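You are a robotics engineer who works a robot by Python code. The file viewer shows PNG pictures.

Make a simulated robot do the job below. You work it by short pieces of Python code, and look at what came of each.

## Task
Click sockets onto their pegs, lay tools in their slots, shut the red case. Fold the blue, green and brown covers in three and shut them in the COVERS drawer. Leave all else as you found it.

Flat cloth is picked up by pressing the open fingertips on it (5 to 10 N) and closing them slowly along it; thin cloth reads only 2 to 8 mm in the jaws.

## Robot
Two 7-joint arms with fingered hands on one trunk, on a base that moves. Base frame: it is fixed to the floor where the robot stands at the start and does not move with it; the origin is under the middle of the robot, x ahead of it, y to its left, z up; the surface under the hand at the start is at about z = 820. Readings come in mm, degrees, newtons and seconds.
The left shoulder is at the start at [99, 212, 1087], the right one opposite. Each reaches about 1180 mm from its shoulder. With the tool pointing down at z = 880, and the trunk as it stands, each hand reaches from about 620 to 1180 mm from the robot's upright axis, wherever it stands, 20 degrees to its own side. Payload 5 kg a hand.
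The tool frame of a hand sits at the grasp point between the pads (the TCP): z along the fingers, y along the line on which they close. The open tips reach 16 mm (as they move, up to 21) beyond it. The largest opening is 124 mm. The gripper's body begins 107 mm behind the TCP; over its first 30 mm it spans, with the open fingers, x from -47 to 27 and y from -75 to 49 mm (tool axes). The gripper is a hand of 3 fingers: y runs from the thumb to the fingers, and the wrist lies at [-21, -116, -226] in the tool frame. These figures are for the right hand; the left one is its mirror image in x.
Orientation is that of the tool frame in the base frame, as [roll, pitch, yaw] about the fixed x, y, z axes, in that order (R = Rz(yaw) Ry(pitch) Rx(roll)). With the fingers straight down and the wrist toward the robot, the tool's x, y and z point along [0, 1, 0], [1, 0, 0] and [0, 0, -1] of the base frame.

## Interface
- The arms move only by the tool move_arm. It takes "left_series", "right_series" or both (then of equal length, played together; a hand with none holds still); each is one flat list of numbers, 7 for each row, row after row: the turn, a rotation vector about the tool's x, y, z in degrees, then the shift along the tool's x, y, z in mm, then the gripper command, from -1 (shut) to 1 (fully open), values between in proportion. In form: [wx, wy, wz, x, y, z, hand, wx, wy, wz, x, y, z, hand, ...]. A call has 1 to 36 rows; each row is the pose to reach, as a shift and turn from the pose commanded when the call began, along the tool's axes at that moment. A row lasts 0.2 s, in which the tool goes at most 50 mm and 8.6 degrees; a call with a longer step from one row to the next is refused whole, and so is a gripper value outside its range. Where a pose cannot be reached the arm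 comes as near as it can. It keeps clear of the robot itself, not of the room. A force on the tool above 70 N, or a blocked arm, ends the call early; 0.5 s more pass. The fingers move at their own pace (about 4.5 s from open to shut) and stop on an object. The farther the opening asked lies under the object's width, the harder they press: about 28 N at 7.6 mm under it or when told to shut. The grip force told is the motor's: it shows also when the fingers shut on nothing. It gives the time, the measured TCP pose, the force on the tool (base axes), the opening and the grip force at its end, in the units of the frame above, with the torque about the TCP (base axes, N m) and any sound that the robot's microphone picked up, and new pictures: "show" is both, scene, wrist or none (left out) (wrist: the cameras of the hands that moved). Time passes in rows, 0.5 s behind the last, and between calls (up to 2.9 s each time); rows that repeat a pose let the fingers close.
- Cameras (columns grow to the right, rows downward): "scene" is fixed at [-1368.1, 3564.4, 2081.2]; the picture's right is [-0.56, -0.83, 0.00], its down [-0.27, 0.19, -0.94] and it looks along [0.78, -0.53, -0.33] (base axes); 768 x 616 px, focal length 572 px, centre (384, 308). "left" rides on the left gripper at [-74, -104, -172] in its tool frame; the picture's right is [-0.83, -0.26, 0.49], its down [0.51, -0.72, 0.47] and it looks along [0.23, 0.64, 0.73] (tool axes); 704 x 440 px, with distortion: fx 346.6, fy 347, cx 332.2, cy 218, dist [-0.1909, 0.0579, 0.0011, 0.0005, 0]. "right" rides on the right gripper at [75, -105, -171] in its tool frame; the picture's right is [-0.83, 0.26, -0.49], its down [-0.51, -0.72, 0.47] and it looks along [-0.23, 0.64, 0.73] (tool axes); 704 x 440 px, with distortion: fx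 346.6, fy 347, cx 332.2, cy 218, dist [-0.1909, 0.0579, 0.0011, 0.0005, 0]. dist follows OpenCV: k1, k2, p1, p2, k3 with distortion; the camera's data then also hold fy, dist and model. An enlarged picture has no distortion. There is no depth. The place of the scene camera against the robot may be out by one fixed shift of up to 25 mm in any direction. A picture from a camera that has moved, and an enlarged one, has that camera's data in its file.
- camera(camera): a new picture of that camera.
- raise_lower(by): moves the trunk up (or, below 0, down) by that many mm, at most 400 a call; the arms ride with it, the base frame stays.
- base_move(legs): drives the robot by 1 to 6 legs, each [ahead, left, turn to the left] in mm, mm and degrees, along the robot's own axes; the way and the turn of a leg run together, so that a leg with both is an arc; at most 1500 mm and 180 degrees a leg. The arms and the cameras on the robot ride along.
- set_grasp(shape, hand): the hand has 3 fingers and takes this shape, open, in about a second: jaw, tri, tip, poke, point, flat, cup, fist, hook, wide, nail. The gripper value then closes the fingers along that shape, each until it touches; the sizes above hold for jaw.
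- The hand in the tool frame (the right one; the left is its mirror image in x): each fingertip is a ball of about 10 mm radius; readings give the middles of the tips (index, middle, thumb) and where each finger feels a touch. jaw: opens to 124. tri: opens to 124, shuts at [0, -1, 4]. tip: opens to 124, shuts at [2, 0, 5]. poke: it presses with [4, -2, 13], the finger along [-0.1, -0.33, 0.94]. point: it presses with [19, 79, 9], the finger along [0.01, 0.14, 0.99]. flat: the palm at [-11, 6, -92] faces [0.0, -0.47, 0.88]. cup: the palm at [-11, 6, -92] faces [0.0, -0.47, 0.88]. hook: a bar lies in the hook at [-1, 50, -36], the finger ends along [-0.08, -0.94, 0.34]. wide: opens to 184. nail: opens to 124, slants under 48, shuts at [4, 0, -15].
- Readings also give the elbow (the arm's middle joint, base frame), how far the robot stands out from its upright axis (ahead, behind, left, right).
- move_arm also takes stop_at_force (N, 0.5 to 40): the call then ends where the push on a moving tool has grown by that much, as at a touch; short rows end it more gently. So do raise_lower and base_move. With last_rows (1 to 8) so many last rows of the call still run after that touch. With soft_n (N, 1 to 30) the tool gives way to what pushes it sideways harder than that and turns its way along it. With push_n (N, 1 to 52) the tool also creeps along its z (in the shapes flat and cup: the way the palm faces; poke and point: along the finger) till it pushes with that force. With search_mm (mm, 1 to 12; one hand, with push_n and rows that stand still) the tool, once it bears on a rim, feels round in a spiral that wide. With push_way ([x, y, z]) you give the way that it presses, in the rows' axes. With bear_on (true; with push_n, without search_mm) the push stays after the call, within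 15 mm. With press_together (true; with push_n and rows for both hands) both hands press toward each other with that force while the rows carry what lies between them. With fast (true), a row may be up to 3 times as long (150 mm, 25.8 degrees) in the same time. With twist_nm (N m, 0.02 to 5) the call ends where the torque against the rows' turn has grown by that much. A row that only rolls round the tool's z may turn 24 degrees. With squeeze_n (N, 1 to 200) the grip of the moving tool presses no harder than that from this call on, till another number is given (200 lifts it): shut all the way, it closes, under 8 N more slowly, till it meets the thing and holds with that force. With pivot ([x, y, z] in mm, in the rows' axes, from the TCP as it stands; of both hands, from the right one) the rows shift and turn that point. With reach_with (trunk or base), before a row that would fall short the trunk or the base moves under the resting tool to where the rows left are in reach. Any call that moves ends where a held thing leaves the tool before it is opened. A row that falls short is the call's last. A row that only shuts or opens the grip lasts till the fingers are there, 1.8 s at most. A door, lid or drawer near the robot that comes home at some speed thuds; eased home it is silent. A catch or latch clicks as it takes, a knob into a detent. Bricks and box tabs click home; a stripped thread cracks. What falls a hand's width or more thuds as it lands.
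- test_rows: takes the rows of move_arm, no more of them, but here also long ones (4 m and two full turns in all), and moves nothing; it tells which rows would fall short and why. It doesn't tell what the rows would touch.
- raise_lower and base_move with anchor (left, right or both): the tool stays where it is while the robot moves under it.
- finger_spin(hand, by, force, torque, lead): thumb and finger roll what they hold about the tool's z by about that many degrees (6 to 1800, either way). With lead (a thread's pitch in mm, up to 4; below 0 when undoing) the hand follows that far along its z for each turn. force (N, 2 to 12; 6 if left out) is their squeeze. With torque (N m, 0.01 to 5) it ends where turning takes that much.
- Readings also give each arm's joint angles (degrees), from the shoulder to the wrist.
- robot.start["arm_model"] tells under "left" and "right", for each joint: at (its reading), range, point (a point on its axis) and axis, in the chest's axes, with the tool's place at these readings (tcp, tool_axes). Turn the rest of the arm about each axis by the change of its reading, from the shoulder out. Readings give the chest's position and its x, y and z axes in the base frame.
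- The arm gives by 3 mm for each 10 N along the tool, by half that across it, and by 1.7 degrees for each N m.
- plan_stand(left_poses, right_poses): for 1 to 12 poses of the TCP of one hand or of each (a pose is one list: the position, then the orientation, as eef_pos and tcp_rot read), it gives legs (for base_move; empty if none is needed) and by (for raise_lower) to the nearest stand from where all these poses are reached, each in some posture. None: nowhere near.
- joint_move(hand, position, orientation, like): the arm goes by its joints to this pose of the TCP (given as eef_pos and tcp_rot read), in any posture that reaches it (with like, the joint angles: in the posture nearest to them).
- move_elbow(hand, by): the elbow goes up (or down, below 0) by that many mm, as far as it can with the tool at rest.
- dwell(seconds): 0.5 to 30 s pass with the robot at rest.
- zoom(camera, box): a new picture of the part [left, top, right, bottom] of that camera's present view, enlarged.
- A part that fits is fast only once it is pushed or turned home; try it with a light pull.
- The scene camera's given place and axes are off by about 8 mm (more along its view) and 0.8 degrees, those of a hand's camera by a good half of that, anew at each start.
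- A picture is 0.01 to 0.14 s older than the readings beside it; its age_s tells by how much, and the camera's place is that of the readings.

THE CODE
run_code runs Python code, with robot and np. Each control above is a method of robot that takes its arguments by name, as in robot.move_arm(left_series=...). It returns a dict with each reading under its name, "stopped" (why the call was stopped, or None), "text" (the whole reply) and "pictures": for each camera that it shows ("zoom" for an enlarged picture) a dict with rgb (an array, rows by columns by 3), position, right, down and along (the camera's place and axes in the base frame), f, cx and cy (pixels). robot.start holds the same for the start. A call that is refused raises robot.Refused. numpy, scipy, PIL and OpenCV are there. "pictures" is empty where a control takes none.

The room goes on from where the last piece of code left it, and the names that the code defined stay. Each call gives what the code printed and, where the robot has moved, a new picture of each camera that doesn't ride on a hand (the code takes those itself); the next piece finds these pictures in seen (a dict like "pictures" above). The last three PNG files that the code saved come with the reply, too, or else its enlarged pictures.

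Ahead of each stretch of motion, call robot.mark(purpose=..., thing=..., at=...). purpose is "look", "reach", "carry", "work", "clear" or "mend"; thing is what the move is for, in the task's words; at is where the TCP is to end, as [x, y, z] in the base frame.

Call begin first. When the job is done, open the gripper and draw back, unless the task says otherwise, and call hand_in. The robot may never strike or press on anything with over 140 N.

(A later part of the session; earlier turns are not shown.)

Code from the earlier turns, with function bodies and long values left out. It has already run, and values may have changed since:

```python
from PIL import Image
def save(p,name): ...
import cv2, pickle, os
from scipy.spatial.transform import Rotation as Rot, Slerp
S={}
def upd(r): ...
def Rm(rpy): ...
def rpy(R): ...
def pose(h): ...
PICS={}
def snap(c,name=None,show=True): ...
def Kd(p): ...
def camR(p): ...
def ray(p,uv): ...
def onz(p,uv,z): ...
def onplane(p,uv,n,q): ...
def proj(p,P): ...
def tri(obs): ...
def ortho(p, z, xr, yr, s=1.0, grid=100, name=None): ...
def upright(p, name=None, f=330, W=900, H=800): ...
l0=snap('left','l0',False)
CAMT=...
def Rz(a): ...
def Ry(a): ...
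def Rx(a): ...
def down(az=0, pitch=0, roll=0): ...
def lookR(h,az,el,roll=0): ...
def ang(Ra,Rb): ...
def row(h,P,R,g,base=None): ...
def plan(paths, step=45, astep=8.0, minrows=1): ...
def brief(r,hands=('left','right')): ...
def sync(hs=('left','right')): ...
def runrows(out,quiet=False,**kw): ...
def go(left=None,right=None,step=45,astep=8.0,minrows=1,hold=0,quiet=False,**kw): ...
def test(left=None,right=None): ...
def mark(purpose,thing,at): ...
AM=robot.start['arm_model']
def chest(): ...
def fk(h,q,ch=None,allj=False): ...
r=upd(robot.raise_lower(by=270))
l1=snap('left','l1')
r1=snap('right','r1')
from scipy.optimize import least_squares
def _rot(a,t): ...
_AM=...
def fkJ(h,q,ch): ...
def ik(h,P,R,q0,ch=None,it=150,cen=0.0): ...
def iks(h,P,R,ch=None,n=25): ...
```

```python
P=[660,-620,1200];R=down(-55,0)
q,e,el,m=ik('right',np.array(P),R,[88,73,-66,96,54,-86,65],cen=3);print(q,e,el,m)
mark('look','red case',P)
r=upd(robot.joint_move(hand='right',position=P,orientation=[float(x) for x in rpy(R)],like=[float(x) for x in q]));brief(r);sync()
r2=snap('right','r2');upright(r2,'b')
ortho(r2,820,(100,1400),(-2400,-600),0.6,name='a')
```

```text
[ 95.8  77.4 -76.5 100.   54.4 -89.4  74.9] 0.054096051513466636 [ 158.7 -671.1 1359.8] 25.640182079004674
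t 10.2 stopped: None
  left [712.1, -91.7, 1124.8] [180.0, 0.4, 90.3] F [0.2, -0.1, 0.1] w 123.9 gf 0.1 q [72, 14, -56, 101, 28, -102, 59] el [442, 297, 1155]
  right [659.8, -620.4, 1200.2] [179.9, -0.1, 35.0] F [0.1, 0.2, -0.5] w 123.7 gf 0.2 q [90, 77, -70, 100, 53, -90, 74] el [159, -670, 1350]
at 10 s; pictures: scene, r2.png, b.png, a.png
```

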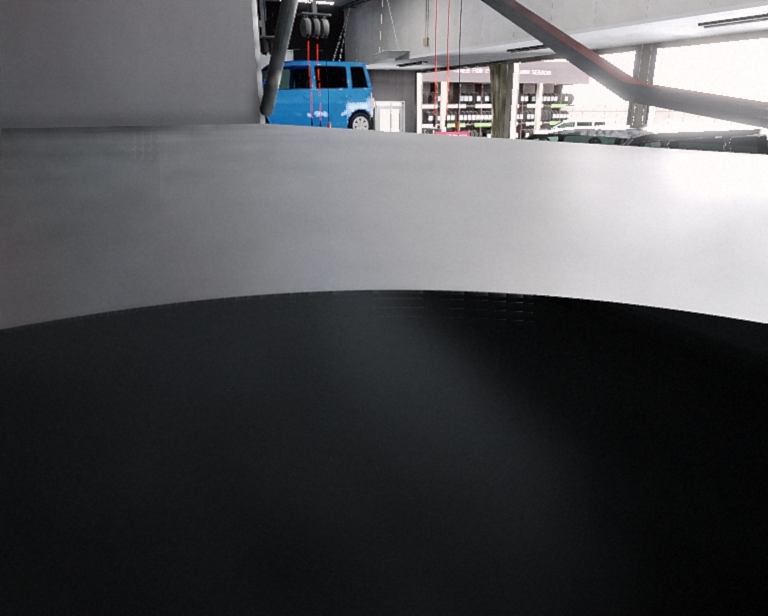

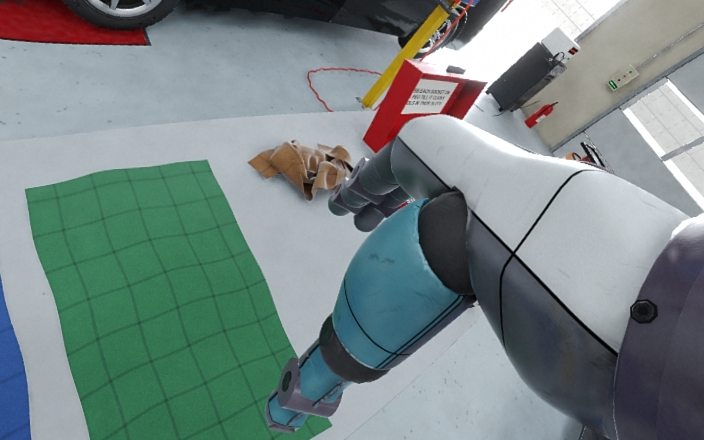

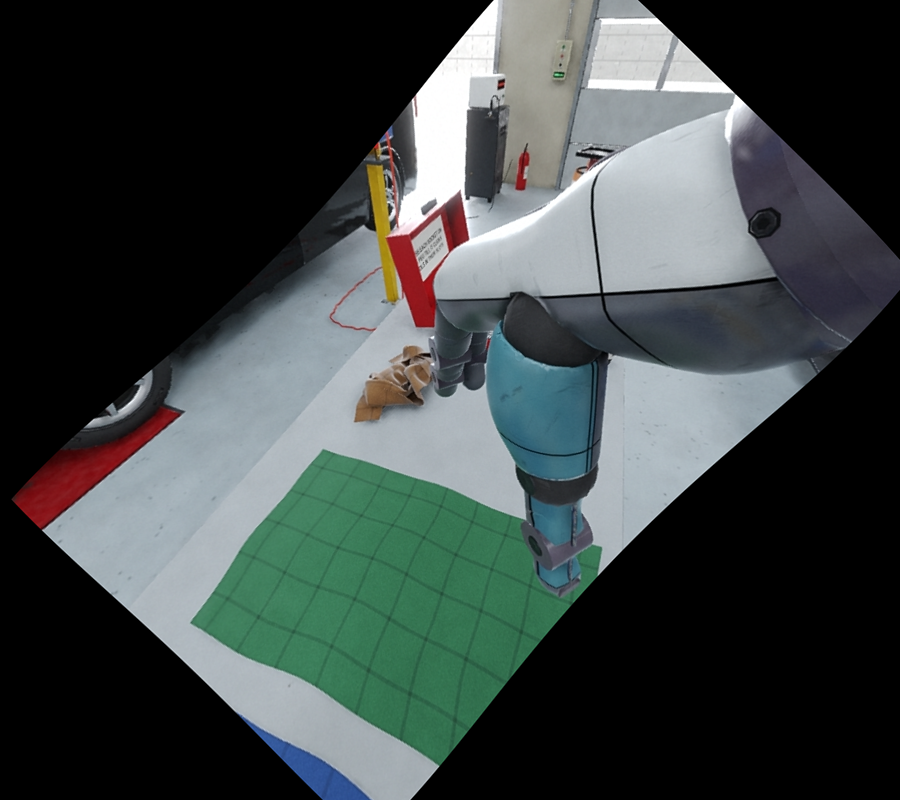

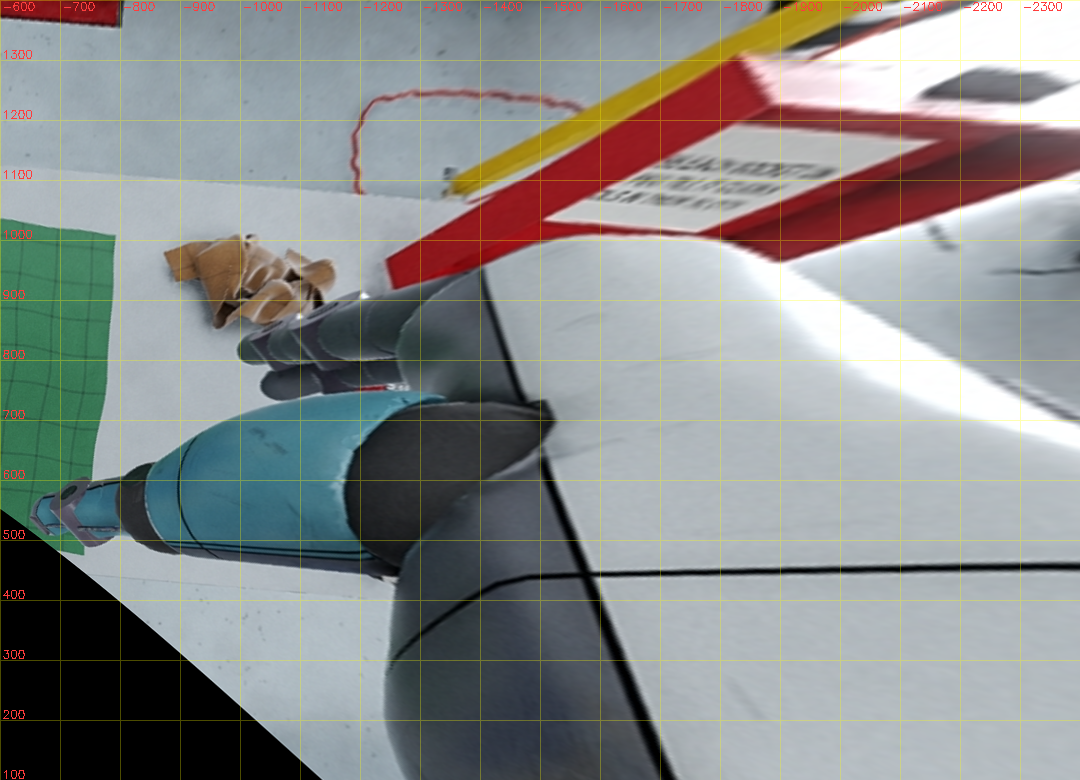

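```python
def zoom(c,box,name=None):
    p=robot.zoom(camera=c,box=[int(b) for b in box])['pictures']['zoom']
    if name:
        PICS[name]=p;pickle.dump(p,open(name+'.pkl','wb'));save(p,name+'.png')
    return p
z=zoom('right',[350,30,510,160],'z1');print(z['rgb'].shape,{k:v for k,v in z.items() if k!='rgb'})
zoom('right',[400,290,660,440],'z2');zoom('right',[235,120,375,215],'z3')
print(onz(r2,[[580,435],[470,330],[400,435]],0))
```

```text
(442, 704, 3) {'position': array([ 661.4, -491.1, 1371.1]), 'right': array([-0.5, -0.7,  0.5]), 'down': array([-0.8,  0.3, -0.5]), 'along': array([ 0.2, -0.7, -0.7]), 'f': 1007.6, 'cx': 37.1, 'cy': 611.0, 'age_s': 0.046}
[[-1127.7 -2580.4     0. ]
 [   13.6 -2180.1     0. ]
 [  -55.7 -1359.9     0. ]]
at 10 s; pictures: z1.png, z2.png, z3.png
```

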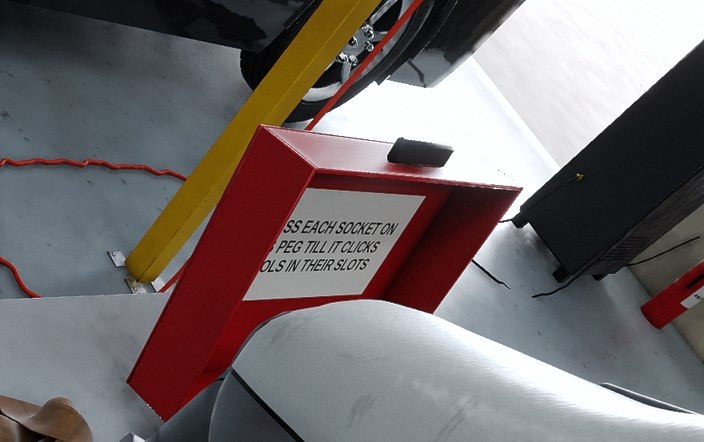

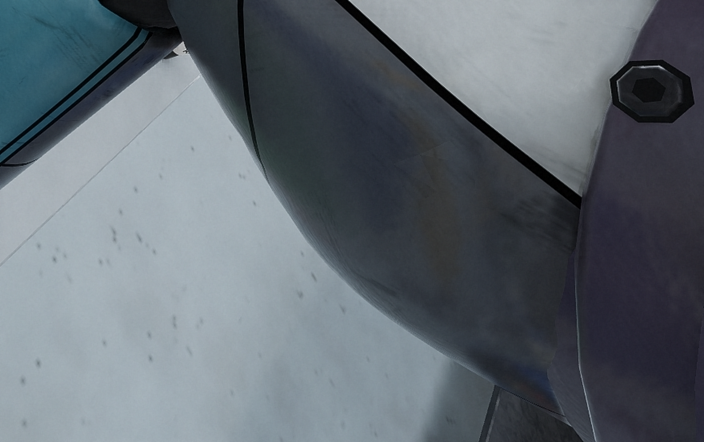

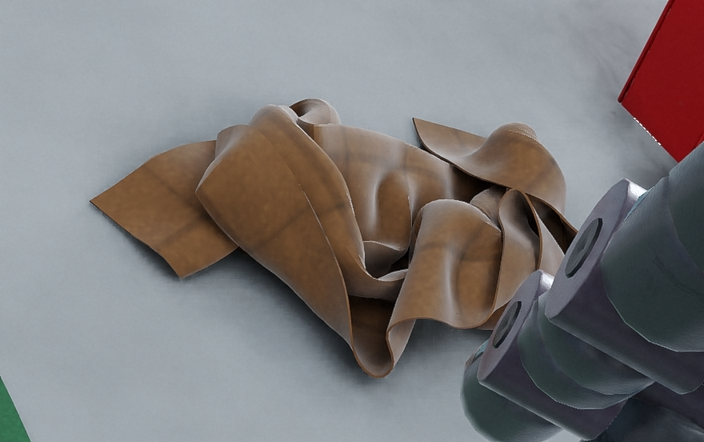

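```python
mark('reach','red case',[460,-1920,1200])
r=upd(robot.base_move(legs=[[-100,-1230,-4.5]]));brief(r);sync();print(S['robot x, y, heading'])
l3=snap('left','l3');r3=snap('right','r3')
```

```text
t 21.1 stopped: None
  left [559.5, -1373.9, 1124.4] [-180.0, 0.4, 86.1] F [0.2, -0.4, 0.1] w 123.9 gf 0.1 q [72, 14, -56, 101, 28, -102, 59] el [319, -966, 1155]
  right [469.0, -1897.6, 1199.1] [180.0, -0.1, 30.9] F [0.0, 0.1, -0.4] w 123.7 gf 0.0 q [90, 77, -70, 100, 53, -90, 74] el [-34, -1910, 1350]
[-144.4, -1228.9, -4.2]
at 21 s; pictures: scene, l3.png, r3.png
```

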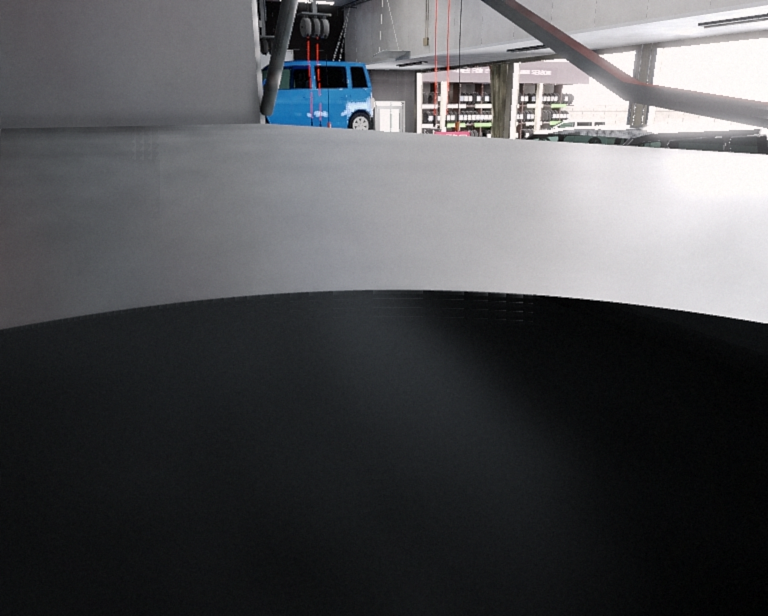

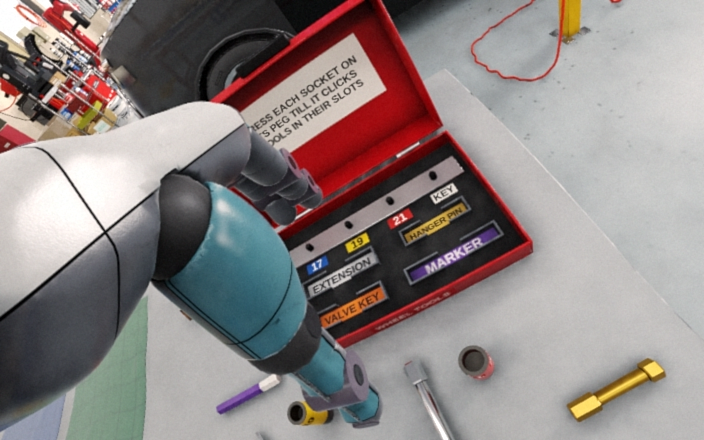

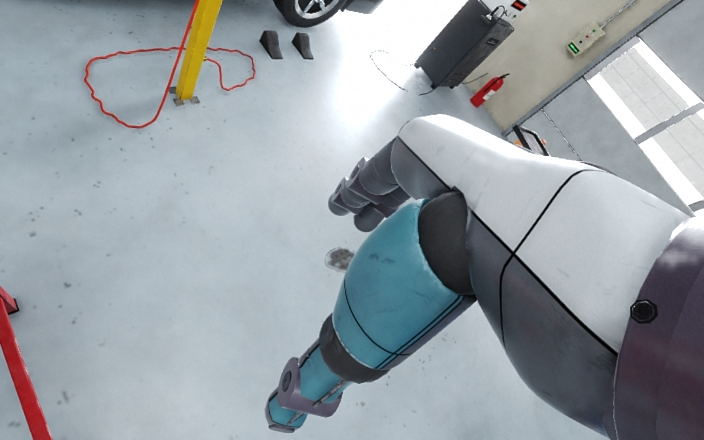

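```python
HM={'right':np.array([(440,112),(398,130),(328,200),(358,235),(318,330),(262,420),(290,437),(390,378),(470,308),(540,412),(600,440),(704,440),(704,218),(590,158),(530,148)],np.int32),
    'left':np.array([(0,152),(120,125),(200,98),(245,112),(324,195),(298,228),(270,215),(320,310),(385,410),(365,430),(300,400),(150,295),(100,375),(0,428)],np.int32)}
def vcam(h,P,R):
    t,Rc=CAMT[h];Rw=R@Rc;m=np.full((440,704,3),255,np.uint8);cv2.fillPoly(m,[HM[h]],(80,80,80))
    return dict(rgb=m,position=np.array(P,float)+R@t,right=Rw[:,0],down=Rw[:,1],along=Rw[:,2],f=346.6,fy=347.,cx=332.2,cy=218.,dist=l0['dist'])
bg=ortho(l3,820,(250,1100),(-1900,-800),0.9)
Image.fromarray(bg).save('a.png')
ims=[]
for h,P,R in(('right',[470,-1600,1130],down(-5,-10)),('right',[470,-1560,1130],down(-15,-10)),('left',[500,-1060,1130],down(-10,-10)),('left',[480,-1100,1130],down(0,-10))):
    m=ortho(vcam(h,P,R),820,(250,1100),(-1900,-800),0.9,grid=0)
    ims.append(cv2.resize(cv2.addWeighted(bg,0.6,m,0.4,0),None,fx=0.5,fy=0.5))
    print(h,ik(h,np.array(P,float),R,S[h+'_joint angles'],cen=2))
Image.fromarray(np.vstack([np.hstack(ims[:2]),np.hstack(ims[2:])])).save('b.png')
zoom('left',[200,300,520,440],'z1')
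```

```text
right (array([ 90.7,  67. , -76.6, 114.2,  67.9, -77.1,  48.8]), np.float64(0.017363611162726226), array([   44.5, -1884.8,  1332.7]), np.float64(29.81082359509908))
right (array([ 95.9,  63.1, -82.8, 116.6,  64.8, -81.7,  65.1]), np.float64(0.023538840289881315), array([   76.3, -1870.9,  1345.9]), np.float64(27.426952139259427))
left (array([ 94.4,  58.8, -81.1, 117.5,  67. , -78.2,  54. ]), np.float64(0.01891536226680066), array([ 195.3, -651.6, 1338.3]), np.float64(26.51618964343605))
left (array([ 99.8,  54.6, -87.6, 120.8,  64.7, -82.6,  71.6]), np.float64(0.026160165306267864), array([ 222.6, -675. , 1359.7]), np.float64(23.229459656279133))
at 21 s; pictures: a.png, b.png, z1.png
```

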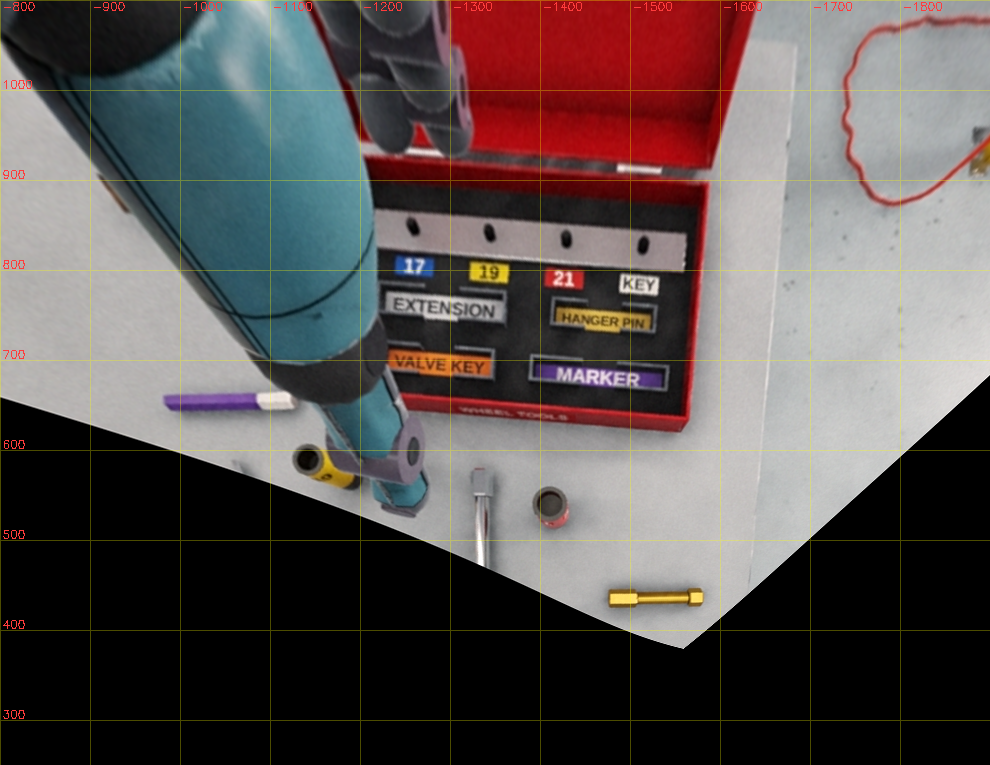

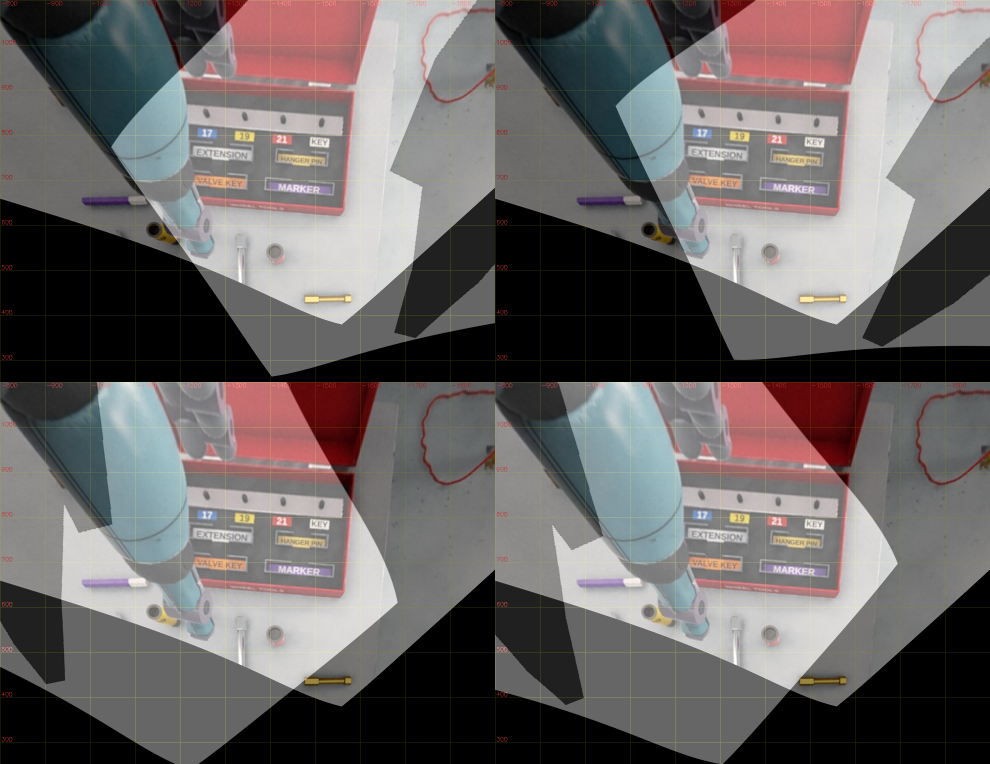

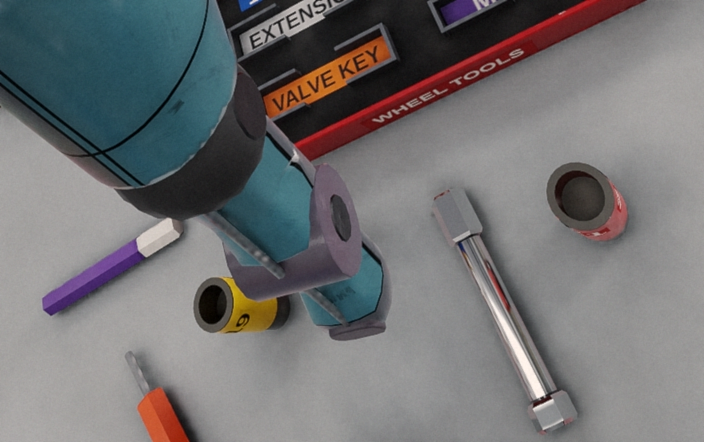

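```python
def zat(c,P,size=120,name=None,p=None,show=True):
    p=p or snap(c)
    u,v=proj(p,P)[0];w=size;h=size*0.625
    u=np.clip(u,w/2,704-w/2);v=np.clip(v,h/2,440-h/2)
    z=robot.zoom(camera=c,box=[int(u-w/2),int(v-h/2),int(u+w/2),int(v+h/2)])['pictures']['zoom']
    if name:
        PICS[name]=z;pickle.dump(z,open(name+'.pkl','wb'))
        if show: save(z,name+'.png')
    return z
VIEWS={}
def tiles(c,name,n=3,region=(0,0,704,440)):
    p=snap(c,name,False);T=[]
    x0,y0,x1,y1=region;w=(x1-x0)/n;h=(y1-y0)/n
    for i in range(n):
        for j in range(n):
            b=[max(0,x0+i*w-8),max(0,y0+j*h-6),min(704,x0+(i+1)*w+8),min(440,y0+(j+1)*h+6)]
            T.append(robot.zoom(camera=c,box=[int(x) for x in b])['pictures']['zoom'])
    VIEWS[name]=dict(p=p,T=T,hand=c,pose=pose(c),base=list(S['robot x, y, heading']))
    pickle.dump(VIEWS[name],open(name+'_T.pkl','wb'))
    return VIEWS[name]
def sample(V,Pts,shape):
    p=V['p'];uv=proj(p,Pts).reshape(shape+(2,)).astype(np.float32)
    im=cv2.remap(p['rgb'],uv[...,0],uv[...,1],cv2.INTER_CUBIC);best=np.zeros(shape)
    for t in V['T']:
        uv=proj(t,Pts).reshape(shape+(2,)).astype(np.float32);H,W=t['rgb'].shape[:2]
        m=np.minimum(np.minimum(uv[...,0],W-1-uv[...,0]),np.minimum(uv[...,1],H-1-uv[...,1]))
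        s=m>np.maximum(best,1)
        if s.any():
            im[s]=cv2.remap(t['rgb'],uv[...,0],uv[...,1],cv2.INTER_LINEAR)[s];best[s]=m[s]
    return im
def gridlines(im,xr,yr,s,grid):
    im=np.ascontiguousarray(im);ov=im.copy()
    X=np.arange(np.ceil(xr[0]/grid)*grid,xr[1]+1,grid);Y=np.arange(np.ceil(yr[0]/grid)*grid,yr[1]+1,grid)
    for x in X: r=int(round((xr[1]-x)*s));cv2.line(ov,(0,r),(im.shape[1],r),(255,255,0),1)
    for y in Y: c=int(round((yr[1]-y)*s));cv2.line(ov,(c,0),(c,im.shape[0]),(255,255,0),1)
    im=cv2.addWeighted(im,0.75,ov,0.25,0)
    for x in X: cv2.putText(im,str(int(x)),(2,int(round((xr[1]-x)*s))-2),0,0.38,(0,255,0),1)
    for y in Y: cv2.putText(im,str(int(y)),(int(round((yr[1]-y)*s))+2,10),0,0.38,(0,255,0),1)
    return im
def orthoV(V,z,xr,yr,s=1.0,grid=50,name=None):
    if isinstance(V,str): V=VIEWS[V]
    xs=np.arange(xr[1],xr[0],-1/s);ys=np.arange(yr[1],yr[0],-1/s);X,Y=np.meshgrid(xs,ys,indexing='ij')
    im=sample(V,np.c_[X.ravel(),Y.ravel(),np.full(X.size,z)],X.shape)
    if grid: im=gridlines(im,xr,yr,s,grid)
    if name: Image.fromarray(im).save(name+'.png')
    return im
tiles('left','L3',3,(200,100,704,440))
mark('reach','sockets and tools',[470,-1560,1130])
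go(left=[([480,-1080,1130],down(0,-10))],right=[([470,-1560,1130],down(-15,-10))],step=35)
tiles('left','L4',4);tiles('right','R4',4)
orthoV('L4',820,(330,960),(-1660,-880),1.4,name='a');orthoV('R4',820,(330,960),(-1660,-880),1.4,name='b')
```

```text
t 23.7 stopped: None
  left [480.3, -1080.2, 1131.0] [-170.0, 0.0, 89.8] F [0.5, -0.3, 0.0] w 123.9 gf 0.1 q [66, 48, -46, 121, 53, -102, 57] el [208, -704, 1193]
  right [470.2, -1559.2, 1130.5] [-170.1, 0.1, 74.8] F [0.2, -0.1, 0.2] w 123.9 gf 0.0 q [87, 62, -72, 116, 62, -86, 63] el [78, -1866, 1315]
   > left joints allow a turn about the tool's z of: [220.0, -130.0]
   > right joints allow a turn about the tool's z of: [130.0, -220.0]
at 24 s; pictures: scene, a.png, b.png
```

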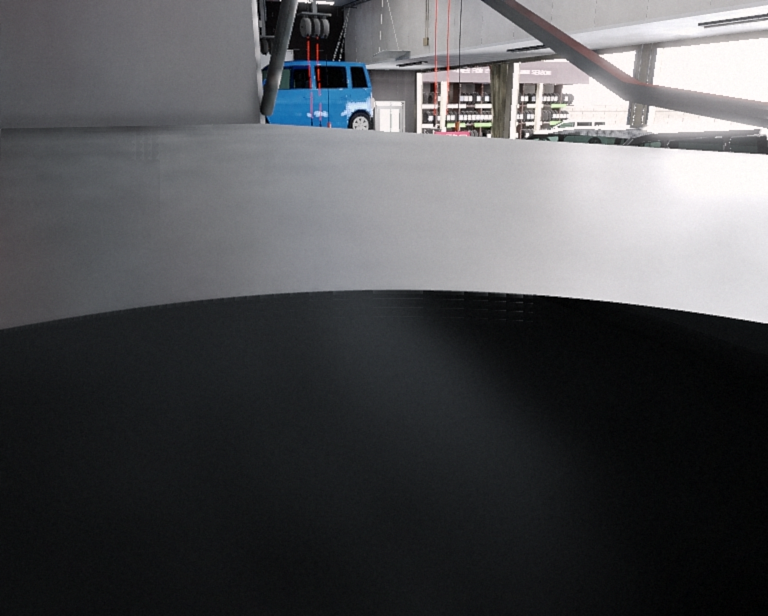

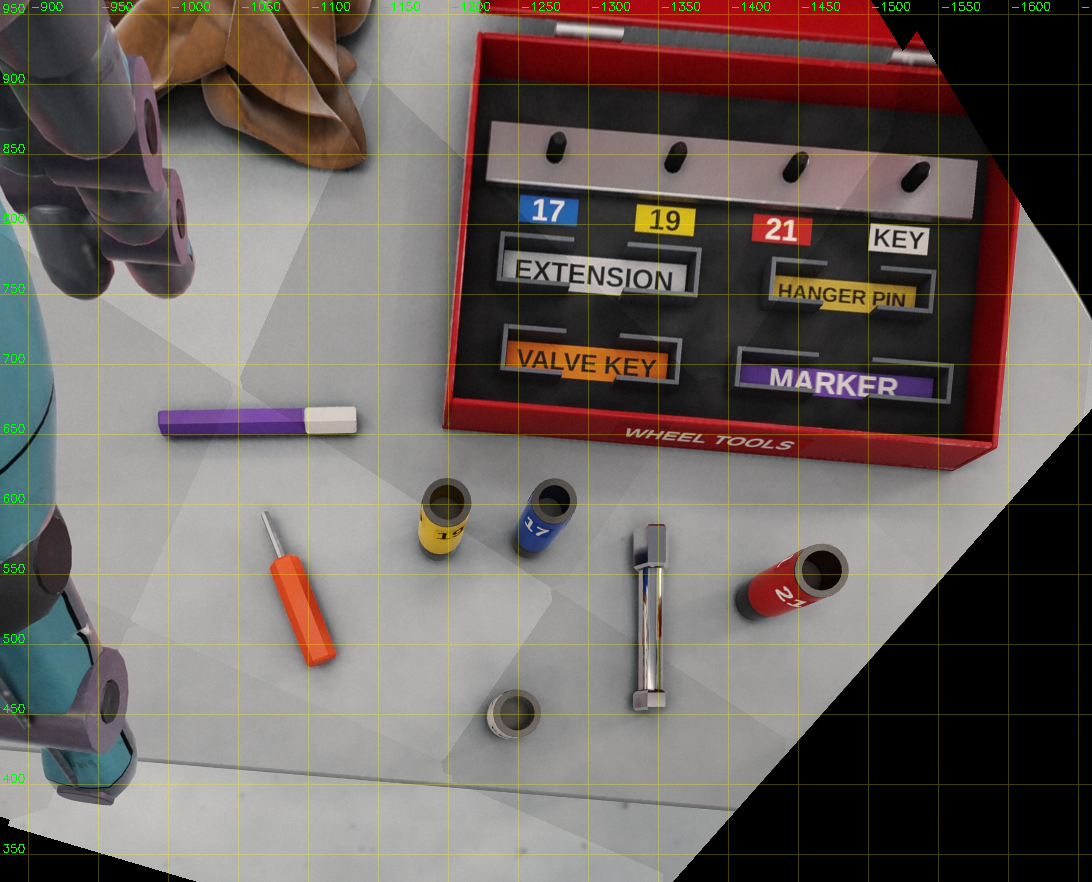

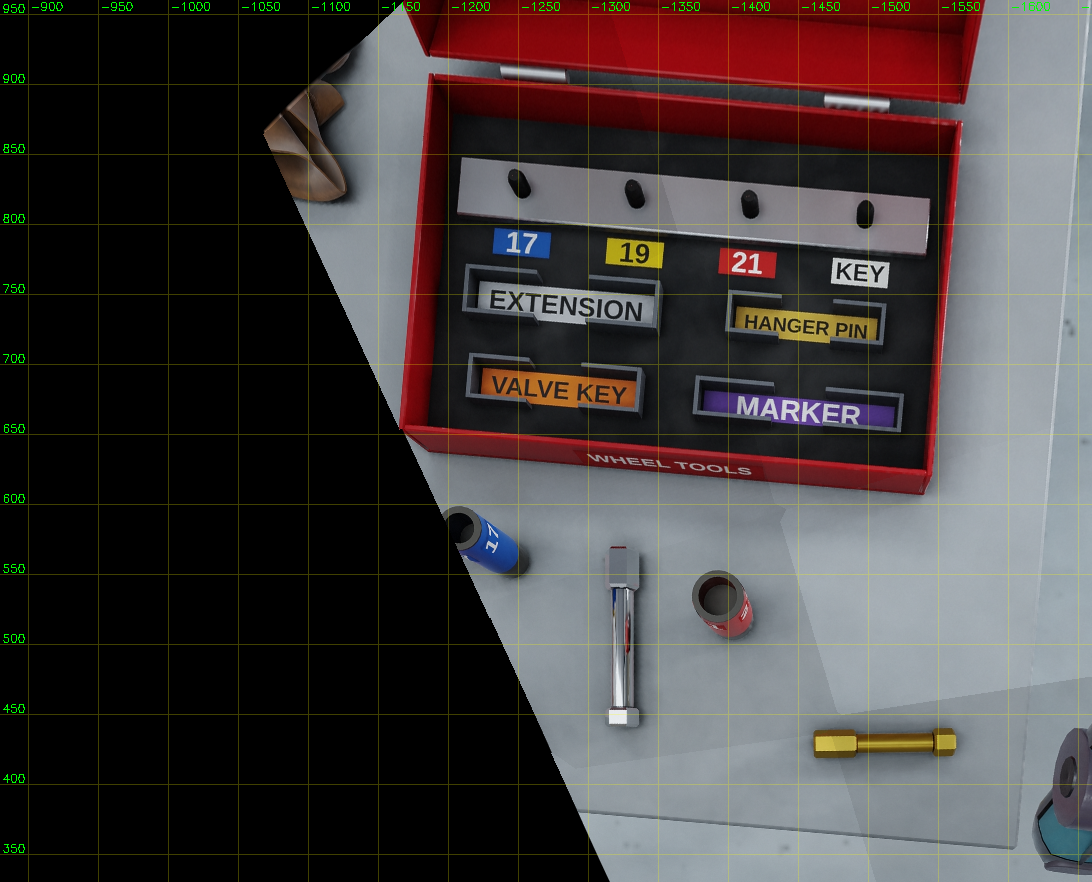

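```python
def drawtips(h,name):
    P,R=pose(h);tips=np.array(S[h+'_fingertips']);W=P+tips@R.T;ims=[]
    p=snap(h)
    for k,c in enumerate((W[:2].mean(0),W[2])):
        z=zat(h,c,130,p=p);im=z['rgb'].copy()
        for w in W:
            u=proj(z,w)[0];d=w-z['position'];d0=np.linalg.norm(d);d/=d0;a=np.cross(d,[0,0,1]);a/=np.linalg.norm(a);b=np.cross(d,a)
            pts=proj(z,[w+10*(np.cos(t)*a+np.sin(t)*b) for t in np.linspace(0,6.28,40)])
            for q in pts: cv2.circle(im,tuple(int(x) for x in q),1,(255,0,0),-1)
            cv2.circle(im,tuple(int(x) for x in u),2,(0,255,0),-1)
        ims.append(im[:436,:700])
    Image.fromarray(np.hstack(ims)).save(name+'.png')
print(S['left_fingertips'],S['right_fingertips'])
drawtips('left','a');drawtips('right','b')
orthoV('L3',820,(330,960),(-1660,-880),1.4,name='c')
```

```text
[[-9.0, 70.7, 3.8], [15.3, 71.7, 5.1], [0.5, -72.7, 2.1]] [[9.3, 71.2, 4.6], [-16.6, 72.4, 4.1], [0.0, -71.4, 2.0]]
at 24 s; pictures: a.png, b.png, c.png
```

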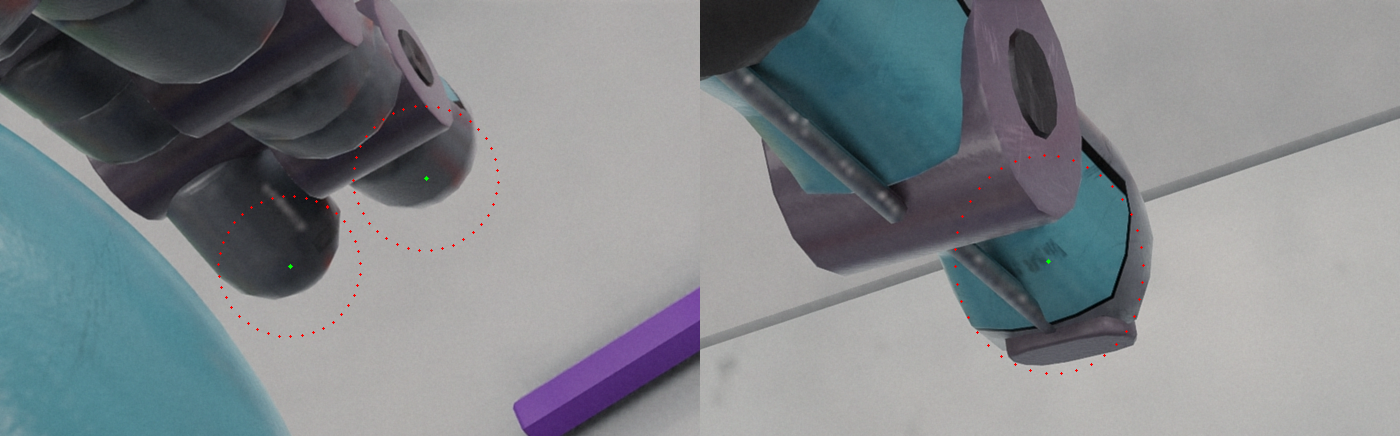

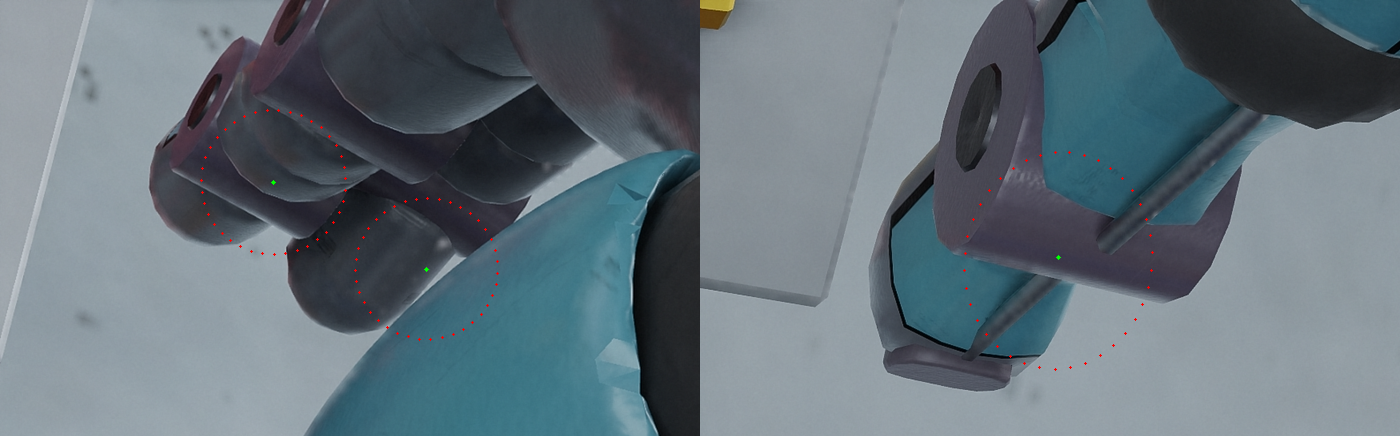

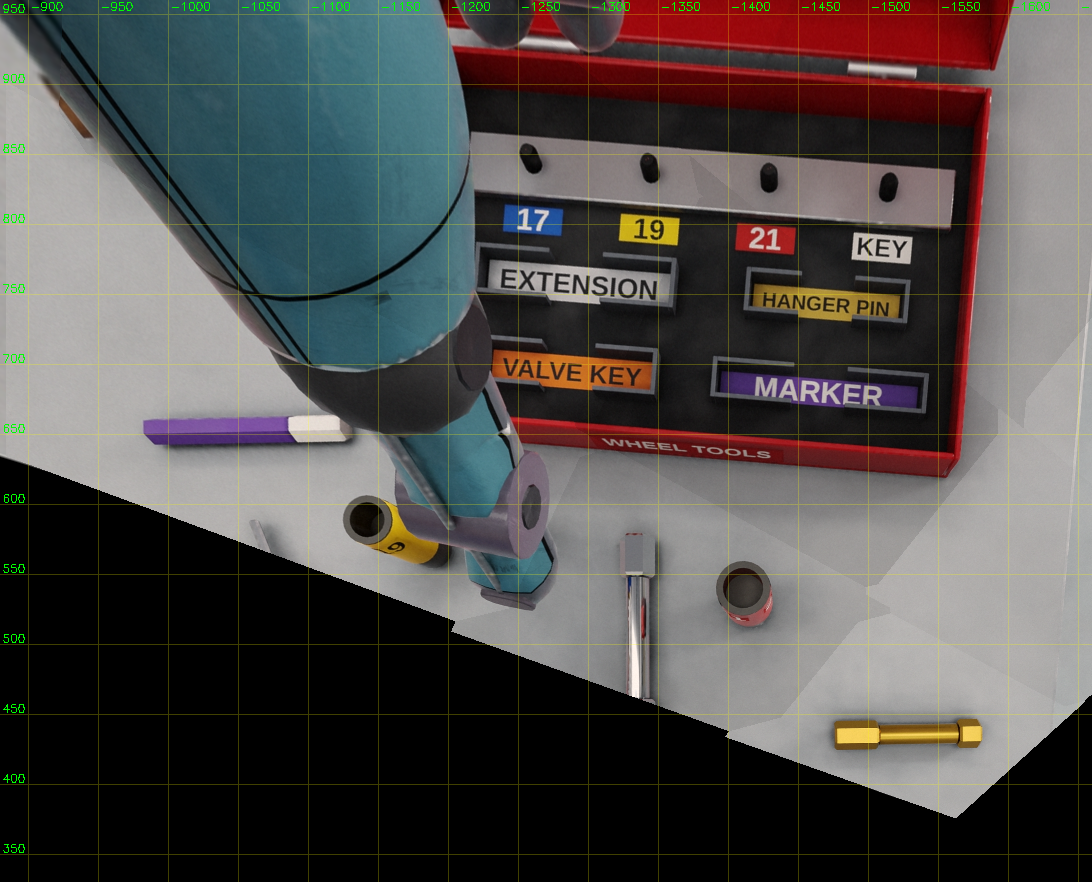

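```python
def rayV(V,X):  # nominal ray through world point X
    d=np.array(X,float)-V['p']['position'];return d/np.linalg.norm(d,axis=-1,keepdims=True)
def matchV(A,B,z,xr,yr,s=2.0,maxd=45):
    a=orthoV(A,z,xr,yr,s,0);b=orthoV(B,z,xr,yr,s,0)
    sift=cv2.SIFT_create(contrastThreshold=0.03)
    def feats(V,im):
        g=cv2.cvtColor(im,cv2.COLOR_RGB2GRAY);k,d=sift.detectAndCompute(g,None)
        X=np.array([[xr[1]-q.pt[1]/s,yr[1]-q.pt[0]/s,z] for q in k])
        uv=proj(V['p'],X);ok=np.array([cv2.pointPolygonTest(HM[V['hand']],(float(u),float(v)),True)<-8 for u,v in uv])
        return X[ok],d[ok]
    Xa,da=feats(VIEWS[A],a);Xb,db=feats(VIEWS[B],b);out=[]
    Dm=np.linalg.norm(Xa[:,None]-Xb[None],axis=2);Dd=np.sqrt(np.maximum((da**2).sum(1)[:,None]+(db**2).sum(1)[None]-2*da@db.T,0));Dd[Dm>maxd]=1e9
    for i in range(len(Xa)):
        j=np.argsort(Dd[i])[:2]
        if Dd[i,j[0]]<200 and Dd[i,j[0]]<0.7*Dd[i,j[1]] and Dd[:,j[0]].argmin()==i: out.append((Xa[i],Xb[j[0]]))
    return np.array(out)
MT={}
for A,B in(('L3','L4'),('L3','R4'),('L4','R4')):
    m=matchV(A,B,825,(380,950),(-1620,-950));MT[A,B]=m
    res=[]
    for xa,xb in m:
        oa=VIEWS[A]['p']['position'];ob=VIEWS[B]['p']['position'];va=rayV(VIEWS[A],xa);vb=rayV(VIEWS[B],xb)
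        t=np.linalg.lstsq(np.c_[va,-vb],ob-oa,rcond=None)[0];pa=oa+va*t[0];pb=ob+vb*t[1];res.append(np.r_[(pa+pb)/2,pa-pb])
    res=np.array(res);print(A,B,len(m));print(res[::max(1,len(m)//10)])
```

```text
L3 L4 373
[[  655.7 -1000.8   838.     -3.7    -0.5    -2.1]
 [  754.6 -1268.4   838.4    -3.7    -0.4    -2.6]
 [  746.1 -1285.8   838.4    -3.6    -0.4    -2.5]
 [  742.6 -1308.8   838.2    -3.6    -0.4    -2.4]
 [  780.7 -1341.4   838.8    -3.4    -0.4    -2.5]
 [  817.1 -1418.3   854.9    -2.8    -0.3    -2.3]
 [  734.4 -1439.5   838.7    -3.4    -0.4    -2.1]
 [  667.8 -1467.1   838.2    -3.6    -0.5    -1.7]
 [  766.3 -1488.4   839.4    -3.3    -0.4    -2.2]
 [  735.9 -1504.8   839.1    -3.5    -0.4    -2.1]
 [  805.3 -1554.2   845.3    -1.3    -0.1    -1. ]]
L3 R4 509
[[  636.5 -1335.8  1039.8     9.9     0.6     7.7]
 [  615.7 -1315.9   956.8    12.2    -3.      5.1]
 [  607.7 -1341.2   973.5    12.1    -2.8     5.4]
 [  588.6 -1347.4   938.3    12.1    -4.1     3.9]
 [  659.1 -1388.1  1029.3     9.9     1.5     8.4]
 [  576.6 -1415.8   947.4    12.7    -3.5     4.6]
 [  638.9 -1435.2   982.7    11.7    -0.5     7.3]
 [  600.1 -1454.5   961.4    12.7    -2.2     6.1]
 [  654.3 -1472.6   986.6    11.6     0.3     7.9]
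 [  633.1 -1485.6   974.9    12.2    -0.6     7.4]
 [  565.1 -1520.2   969.9    13.3    -2.6     5.7]]
L4 R4 385
[[  624.5 -1185.    753.8    10.8     0.9     4.3]
 [  739.1 -1256.5   851.5    13.      1.4     9.3]
 [  669.9 -1273.    851.3    13.      1.3     7.3]
 [  668.  -1294.    851.6    13.1     1.3     7.2]
 [  766.3 -1326.4   853.2    13.4     1.5    10.2]
 [  704.2 -1372.4   795.5    15.4     1.6     8.4]
 [  754.3 -1419.2   854.8    14.      1.5    10. ]
 [  652.1 -1448.8   855.7    13.7     1.3     6.7]
 [  711.6 -1472.7   856.3    14.1     1.5     8.6]
 [  780.2 -1501.6   837.     16.2     1.9    11.6]
 [  661.  -1517.8   868.     14.      1.4     7.1]]
at 24 s; pictures: none, as the robot has not moved
```

```python
from scipy.sparse import lil_matrix
def poseof(p,h):  # tool pose implied by a picture's told camera place
    t,Rc=CAMT[h];R=Rot.from_matrix(camR(p)).as_matrix()@Rc.T;return p['position']-R@t,R
# refine nominal mounts with all still views
for h,names in(('left',['L3','L4']),('right',['R4'])):
    for n in names:
        V=VIEWS[n];P,R=V['pose'];print(n,R.T@(V['p']['position']-P),ang(R.T@camR(V['p']),CAMT[h][1]))
for n,h in(('l0','left'),('l1','left'),('r0','right'),('r1','right'),('r2','right')):
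    VIEWS[n]=dict(p=PICS[n],T=[],hand=h,pose=poseof(PICS[n],h))
def camdir(V,d): return np.array(d)@camR(V['p'])   # nominal world dir -> camera frame
TR=[]  # tracks: dict(obs=[(view,camdir,sigma_rad)],z=(z,sig) or None)
def addtrack(obs,z=None,sig=0.0007): TR.append(dict(obs=[(n,camdir(VIEWS[n],d),sig) for n,d in obs],z=z))
def sub(n,uv):
    g=cv2.cvtColor(PICS[n]['rgb'],cv2.COLOR_RGB2HSV)[...,1]
    c=cv2.cornerSubPix(g,np.array([[uv]],np.float32),(4,4),(-1,-1),(3,40,0.01))[0,0]
    return c if np.linalg.norm(c-uv)<3 else np.array(uv,float)
for tr in([('l0',(288,56)),('l1',(368,168)),('r1',(128,34))],[('l1',(524,87)),('r0',(298,5)),('r1',(242,117))],[('l1',(551,72)),('r0',(325,26)),('r1',(264,131)),('r2',(25,189))]):
    addtrack([(n,ray(PICS[n],sub(n,uv))[0]) for n,uv in tr],z=(822,6),sig=0.002)
def filt(A,B,m):
    # keep matches whose shift agrees with a smooth field (flat labels)
    d=m[:,1,:2]-m[:,0,:2];H,inl=cv2.findHomography(m[:,0,:2],m[:,1,:2],cv2.RANSAC,0.5)
    return m[inl.ravel()>0]
for (A,B),m in MT.items():
    m=filt(A,B,m);idx=np.linspace(0,len(m)-1,14).astype(int);print(A,B,len(m))
    for xa,xb in m[idx]: addtrack([(A,rayV(VIEWS[A],xa)),(B,rayV(VIEWS[B],xb))],z='floor')
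# fingertip marks
TIPOBS=[]
for h,pts in(('left',[(413,145),(277,235),(355,265)]),('right',[(213,183),(352,270),(272,285)])):
    P,R=pose(h);tips=np.array(S[h+'_fingertips']);W=P+tips@R.T;p=snap(h)
    zs=[zat(h,W[:2].mean(0),130,p=p),zat(h,W[2],130,p=p)]
    for k in range(3): TIPOBS.append((h,k,tips[k],ray(zs[k//2],pts[k])[0]@camR(p)))
CAL={h:np.zeros(6) for h in('left','right')};VERR={}
def camfix(V,cal,ve):
    h=V['hand'];P,R=V['pose'];Rn=camR(V['p'])
    Rw=Rot.from_rotvec(np.radians(ve[3:])).as_matrix()
    o=P+ve[:3]+Rw@(V['p']['position']-P+R@cal[:3])
    return o,Rw@R@Rot.from_rotvec(np.radians(cal[3:])).as_matrix()@R.T@Rn
def BA(verbose=True,sv=1.5,sr=0.12):
    names=sorted({o[0] for t in TR for o in t['obs']});nv=len(names)
    def unpack(x): return {'left':x[:6],'right':x[6:12]},{n:x[12+6*i:18+6*i] for i,n in enumerate(names)},x[12+6*nv:21+6*nv].reshape(3,3),x[21+6*nv],x[22+6*nv:28+6*nv].reshape(2,3)
    def fun(x,ret=False):
        cal,ve,toff,zf,arm=unpack(x)
        C={n:camfix(VIEWS[n],cal[VIEWS[n]['hand']],ve[n]+np.r_[arm[int(VIEWS[n]['hand']=='right')],0,0,0]) for n in names};res=[];XS=[]
        for t in TR:
            A=np.zeros((3,3));b=np.zeros(3);L=[]
            for n,d,s in t['obs']:
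                o,Rc=C[n];v=Rc@d;M=(np.eye(3)-np.outer(v,v))/(s*550);A+=M@M;b+=M@M@o;L.append((M,o))
            zz=(zf,0.7) if t['z']=='floor' else t['z']
            if zz: A[2,2]+=1/zz[1]**2;b[2]+=zz[0]/zz[1]**2
            X=np.linalg.solve(A,b);XS.append(X)
            for M,o in L: res+=list(M@(X-o))
            if zz: res.append((X[2]-zz[0])/zz[1])
        for h,k,tip,d in TIPOBS:
            t,Rc=CAMT[h];o=t+cal[h][:3];v=Rot.from_rotvec(np.radians(cal[h][3:])).as_matrix()@Rc@d
            X=tip+toff[k]*([1,1,1] if h=='right' else [-1,1,1]);res+=list(((X-o)-v*(v@(X-o)))/0.7)
        res+=list(toff.ravel()/2.0)
        for h in cal: res+=list(cal[h][:3]/3.5)+list(cal[h][3:]/0.45)
        for n in names: res+=list(ve[n][:3]/sv)+list(ve[n][3:]/sr)
        res+=list(arm.ravel()/2.0)
        return (np.array(res),XS) if ret else np.array(res)
    x0=np.zeros(28+6*nv);x0[21+6*nv]=835;x0[:6]=CAL['left'];x0[6:12]=CAL['right']
    s=least_squares(fun,x0,x_scale=1.0,max_nfev=30)
    cal,ve,toff,zf,arm=unpack(s.x);CAL.update(cal)
    for n in names: VERR[n]=ve[n]+np.r_[arm[int(VIEWS[n]['hand']=='right')],0,0,0]
    sd=np.sqrt(np.diag(np.linalg.inv(s.jac.T@s.jac)))
    if verbose:
        print('cost',2*s.cost,'floor',zf,sd[21+6*nv]);print('cal',{h:np.round(cal[h],2).tolist() for h in cal},np.round(sd[:12],2).tolist());print('toff',toff,'arm',arm)
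        for n in names: print(n,np.round(ve[n],2).tolist())
    return fun(s.x,True)[1]
XS=BA();print(np.array(XS[:3]))
```

```text
L3 [ -74.7 -104.8 -171.4] 0.08366442781850877
L4 [ -74.4 -105.3 -171. ] 0.11246698653368191
R4 [  75.4 -104.  -171. ] 0.05434789108931241
L3 L4 287
L3 R4 397
L4 R4 276
cost 28.69359752783697 floor 831.4652051911225 4.195033078128124
cal {'left': [1.48, 0.15, 4.1, 0.49, 0.29, 0.28], 'right': [-5.15, 1.12, -4.46, -0.36, -0.24, 0.34]} [1.28, 1.59, 1.81, 0.23, 0.16, 0.18, 1.43, 1.6, 1.81, 0.21, 0.18, 0.19]
toff [[-0.1  0.6 -0.5]
 [ 0.8  0.3 -0. ]
 [ 0.1 -2.2  0.4]] arm [[-0.6 -0.  -1.7]
 [ 0.6  0.   2.2]]
L3 [0.6, 0.2, 0.11, 0.01, -0.04, -0.04]
L4 [-0.29, -0.13, 0.04, -0.02, 0.01, 0.05]
R4 [-0.31, -0.07, -0.15, 0.02, 0.06, -0.02]
l0 [-0.2, 0.11, -0.45, 0.0, 0.02, 0.0]
l1 [-0.46, -0.21, -0.67, 0.03, 0.04, -0.04]
r0 [0.15, -0.47, 0.43, 0.0, -0.02, -0.03]
r1 [0.95, -0.25, 1.22, 0.02, -0.1, -0.02]
r2 [-0.43, 0.81, -0.28, 0.03, 0.03, 0.04]
[[1069.3 -119.7  822. ]
 [1038.2 -433.4  820.3]
 [1036.9 -488.9  819.8]]
at 24 s; pictures: 088_zoom.png, 090_zoom.png, 091_zoom.png
```

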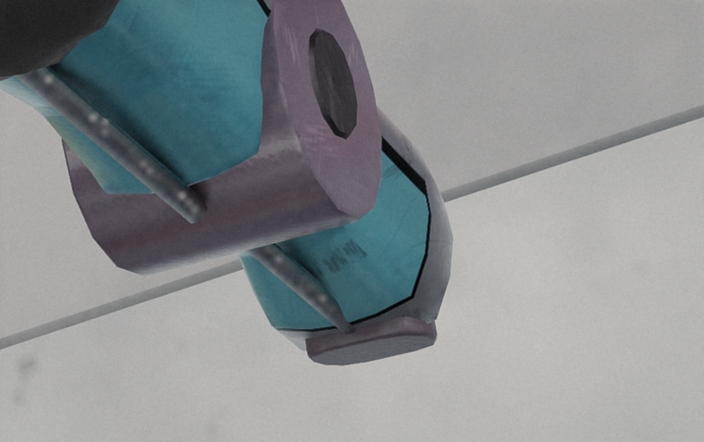

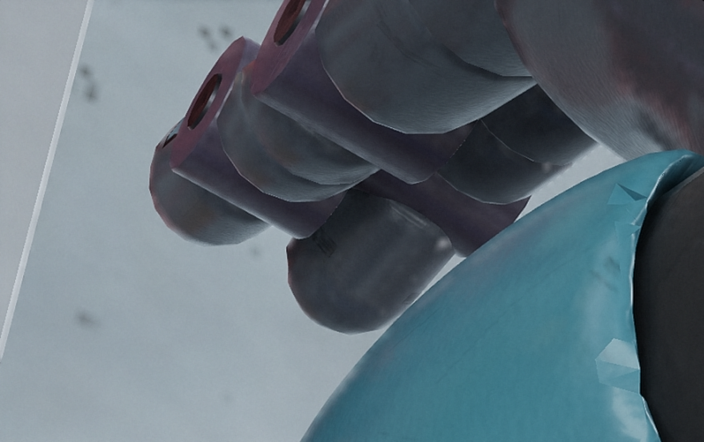

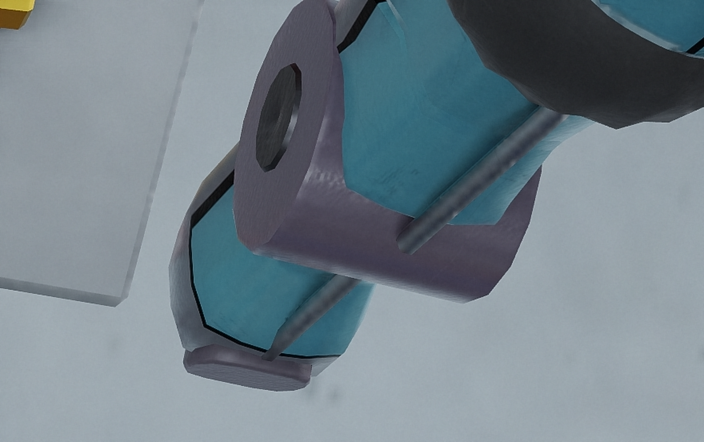

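```python
def fixp(q,V,cal,ve):
    o,Rc=camfix(V,cal,ve);M=Rc@np.linalg.inv(camR(V['p']));r=dict(q);r['position']=o
    for k in('right','down','along'): r[k]=M@np.array(q[k])
    return r
def FV(n,own=False):
    V=VIEWS[n];ve=np.zeros(6) if own or n not in VERR else VERR[n];cal=CAL[V['hand']]
    return dict(V,p=fixp(V['p'],V,cal,ve),T=[fixp(t,V,cal,ve) for t in V['T']])
def fix(q,h):
    V=dict(p=q,hand=h,pose=pose(h));return fixp(q,V,CAL[h],np.zeros(6))
def crop(V,P,half=40,px=440,up=(0,0,1)):
    # virtual level camera looking at P; half = mm at P
    if isinstance(V,str): V=FV(V)
    o=V['p']['position'];a=np.array(P,float)-o;d0=np.linalg.norm(a);a/=d0
    r=np.cross(a,up);r/=np.linalg.norm(r);d=np.cross(a,r);f=px/2/half*d0
    U,W=np.meshgrid(np.arange(px),np.arange(px))
    X=o+500*(a+((U.ravel()-px/2)/f)[:,None]*r+((W.ravel()-px/2)/f)[:,None]*d)
    return dict(rgb=sample(V,X,(px,px)),position=o,right=r,down=d,along=a,f=f,cx=px/2,cy=px/2)
def sheet(cs,name,cols=3):
    ims=[c['rgb'] if isinstance(c,dict) else c for c in cs]
    while len(ims)%cols: ims.append(np.zeros_like(ims[0]))
    Image.fromarray(np.vstack([np.hstack(ims[i:i+cols]) for i in range(0,len(ims),cols)])).save(name+'.png')
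orthoV(FV('L4'),831.5,(590,920),(-1590,-1160),3,name='a');orthoV(FV('R4'),831.5,(590,920),(-1590,-1160),3,name='b')
CS=[crop(n,P,55) for P in([555,-1250,855],[515,-1405,855]) for n in('L4','R4','L3')]
sheet(CS,'c')
```

```text
at 24 s; pictures: a.png, b.png, c.png
```

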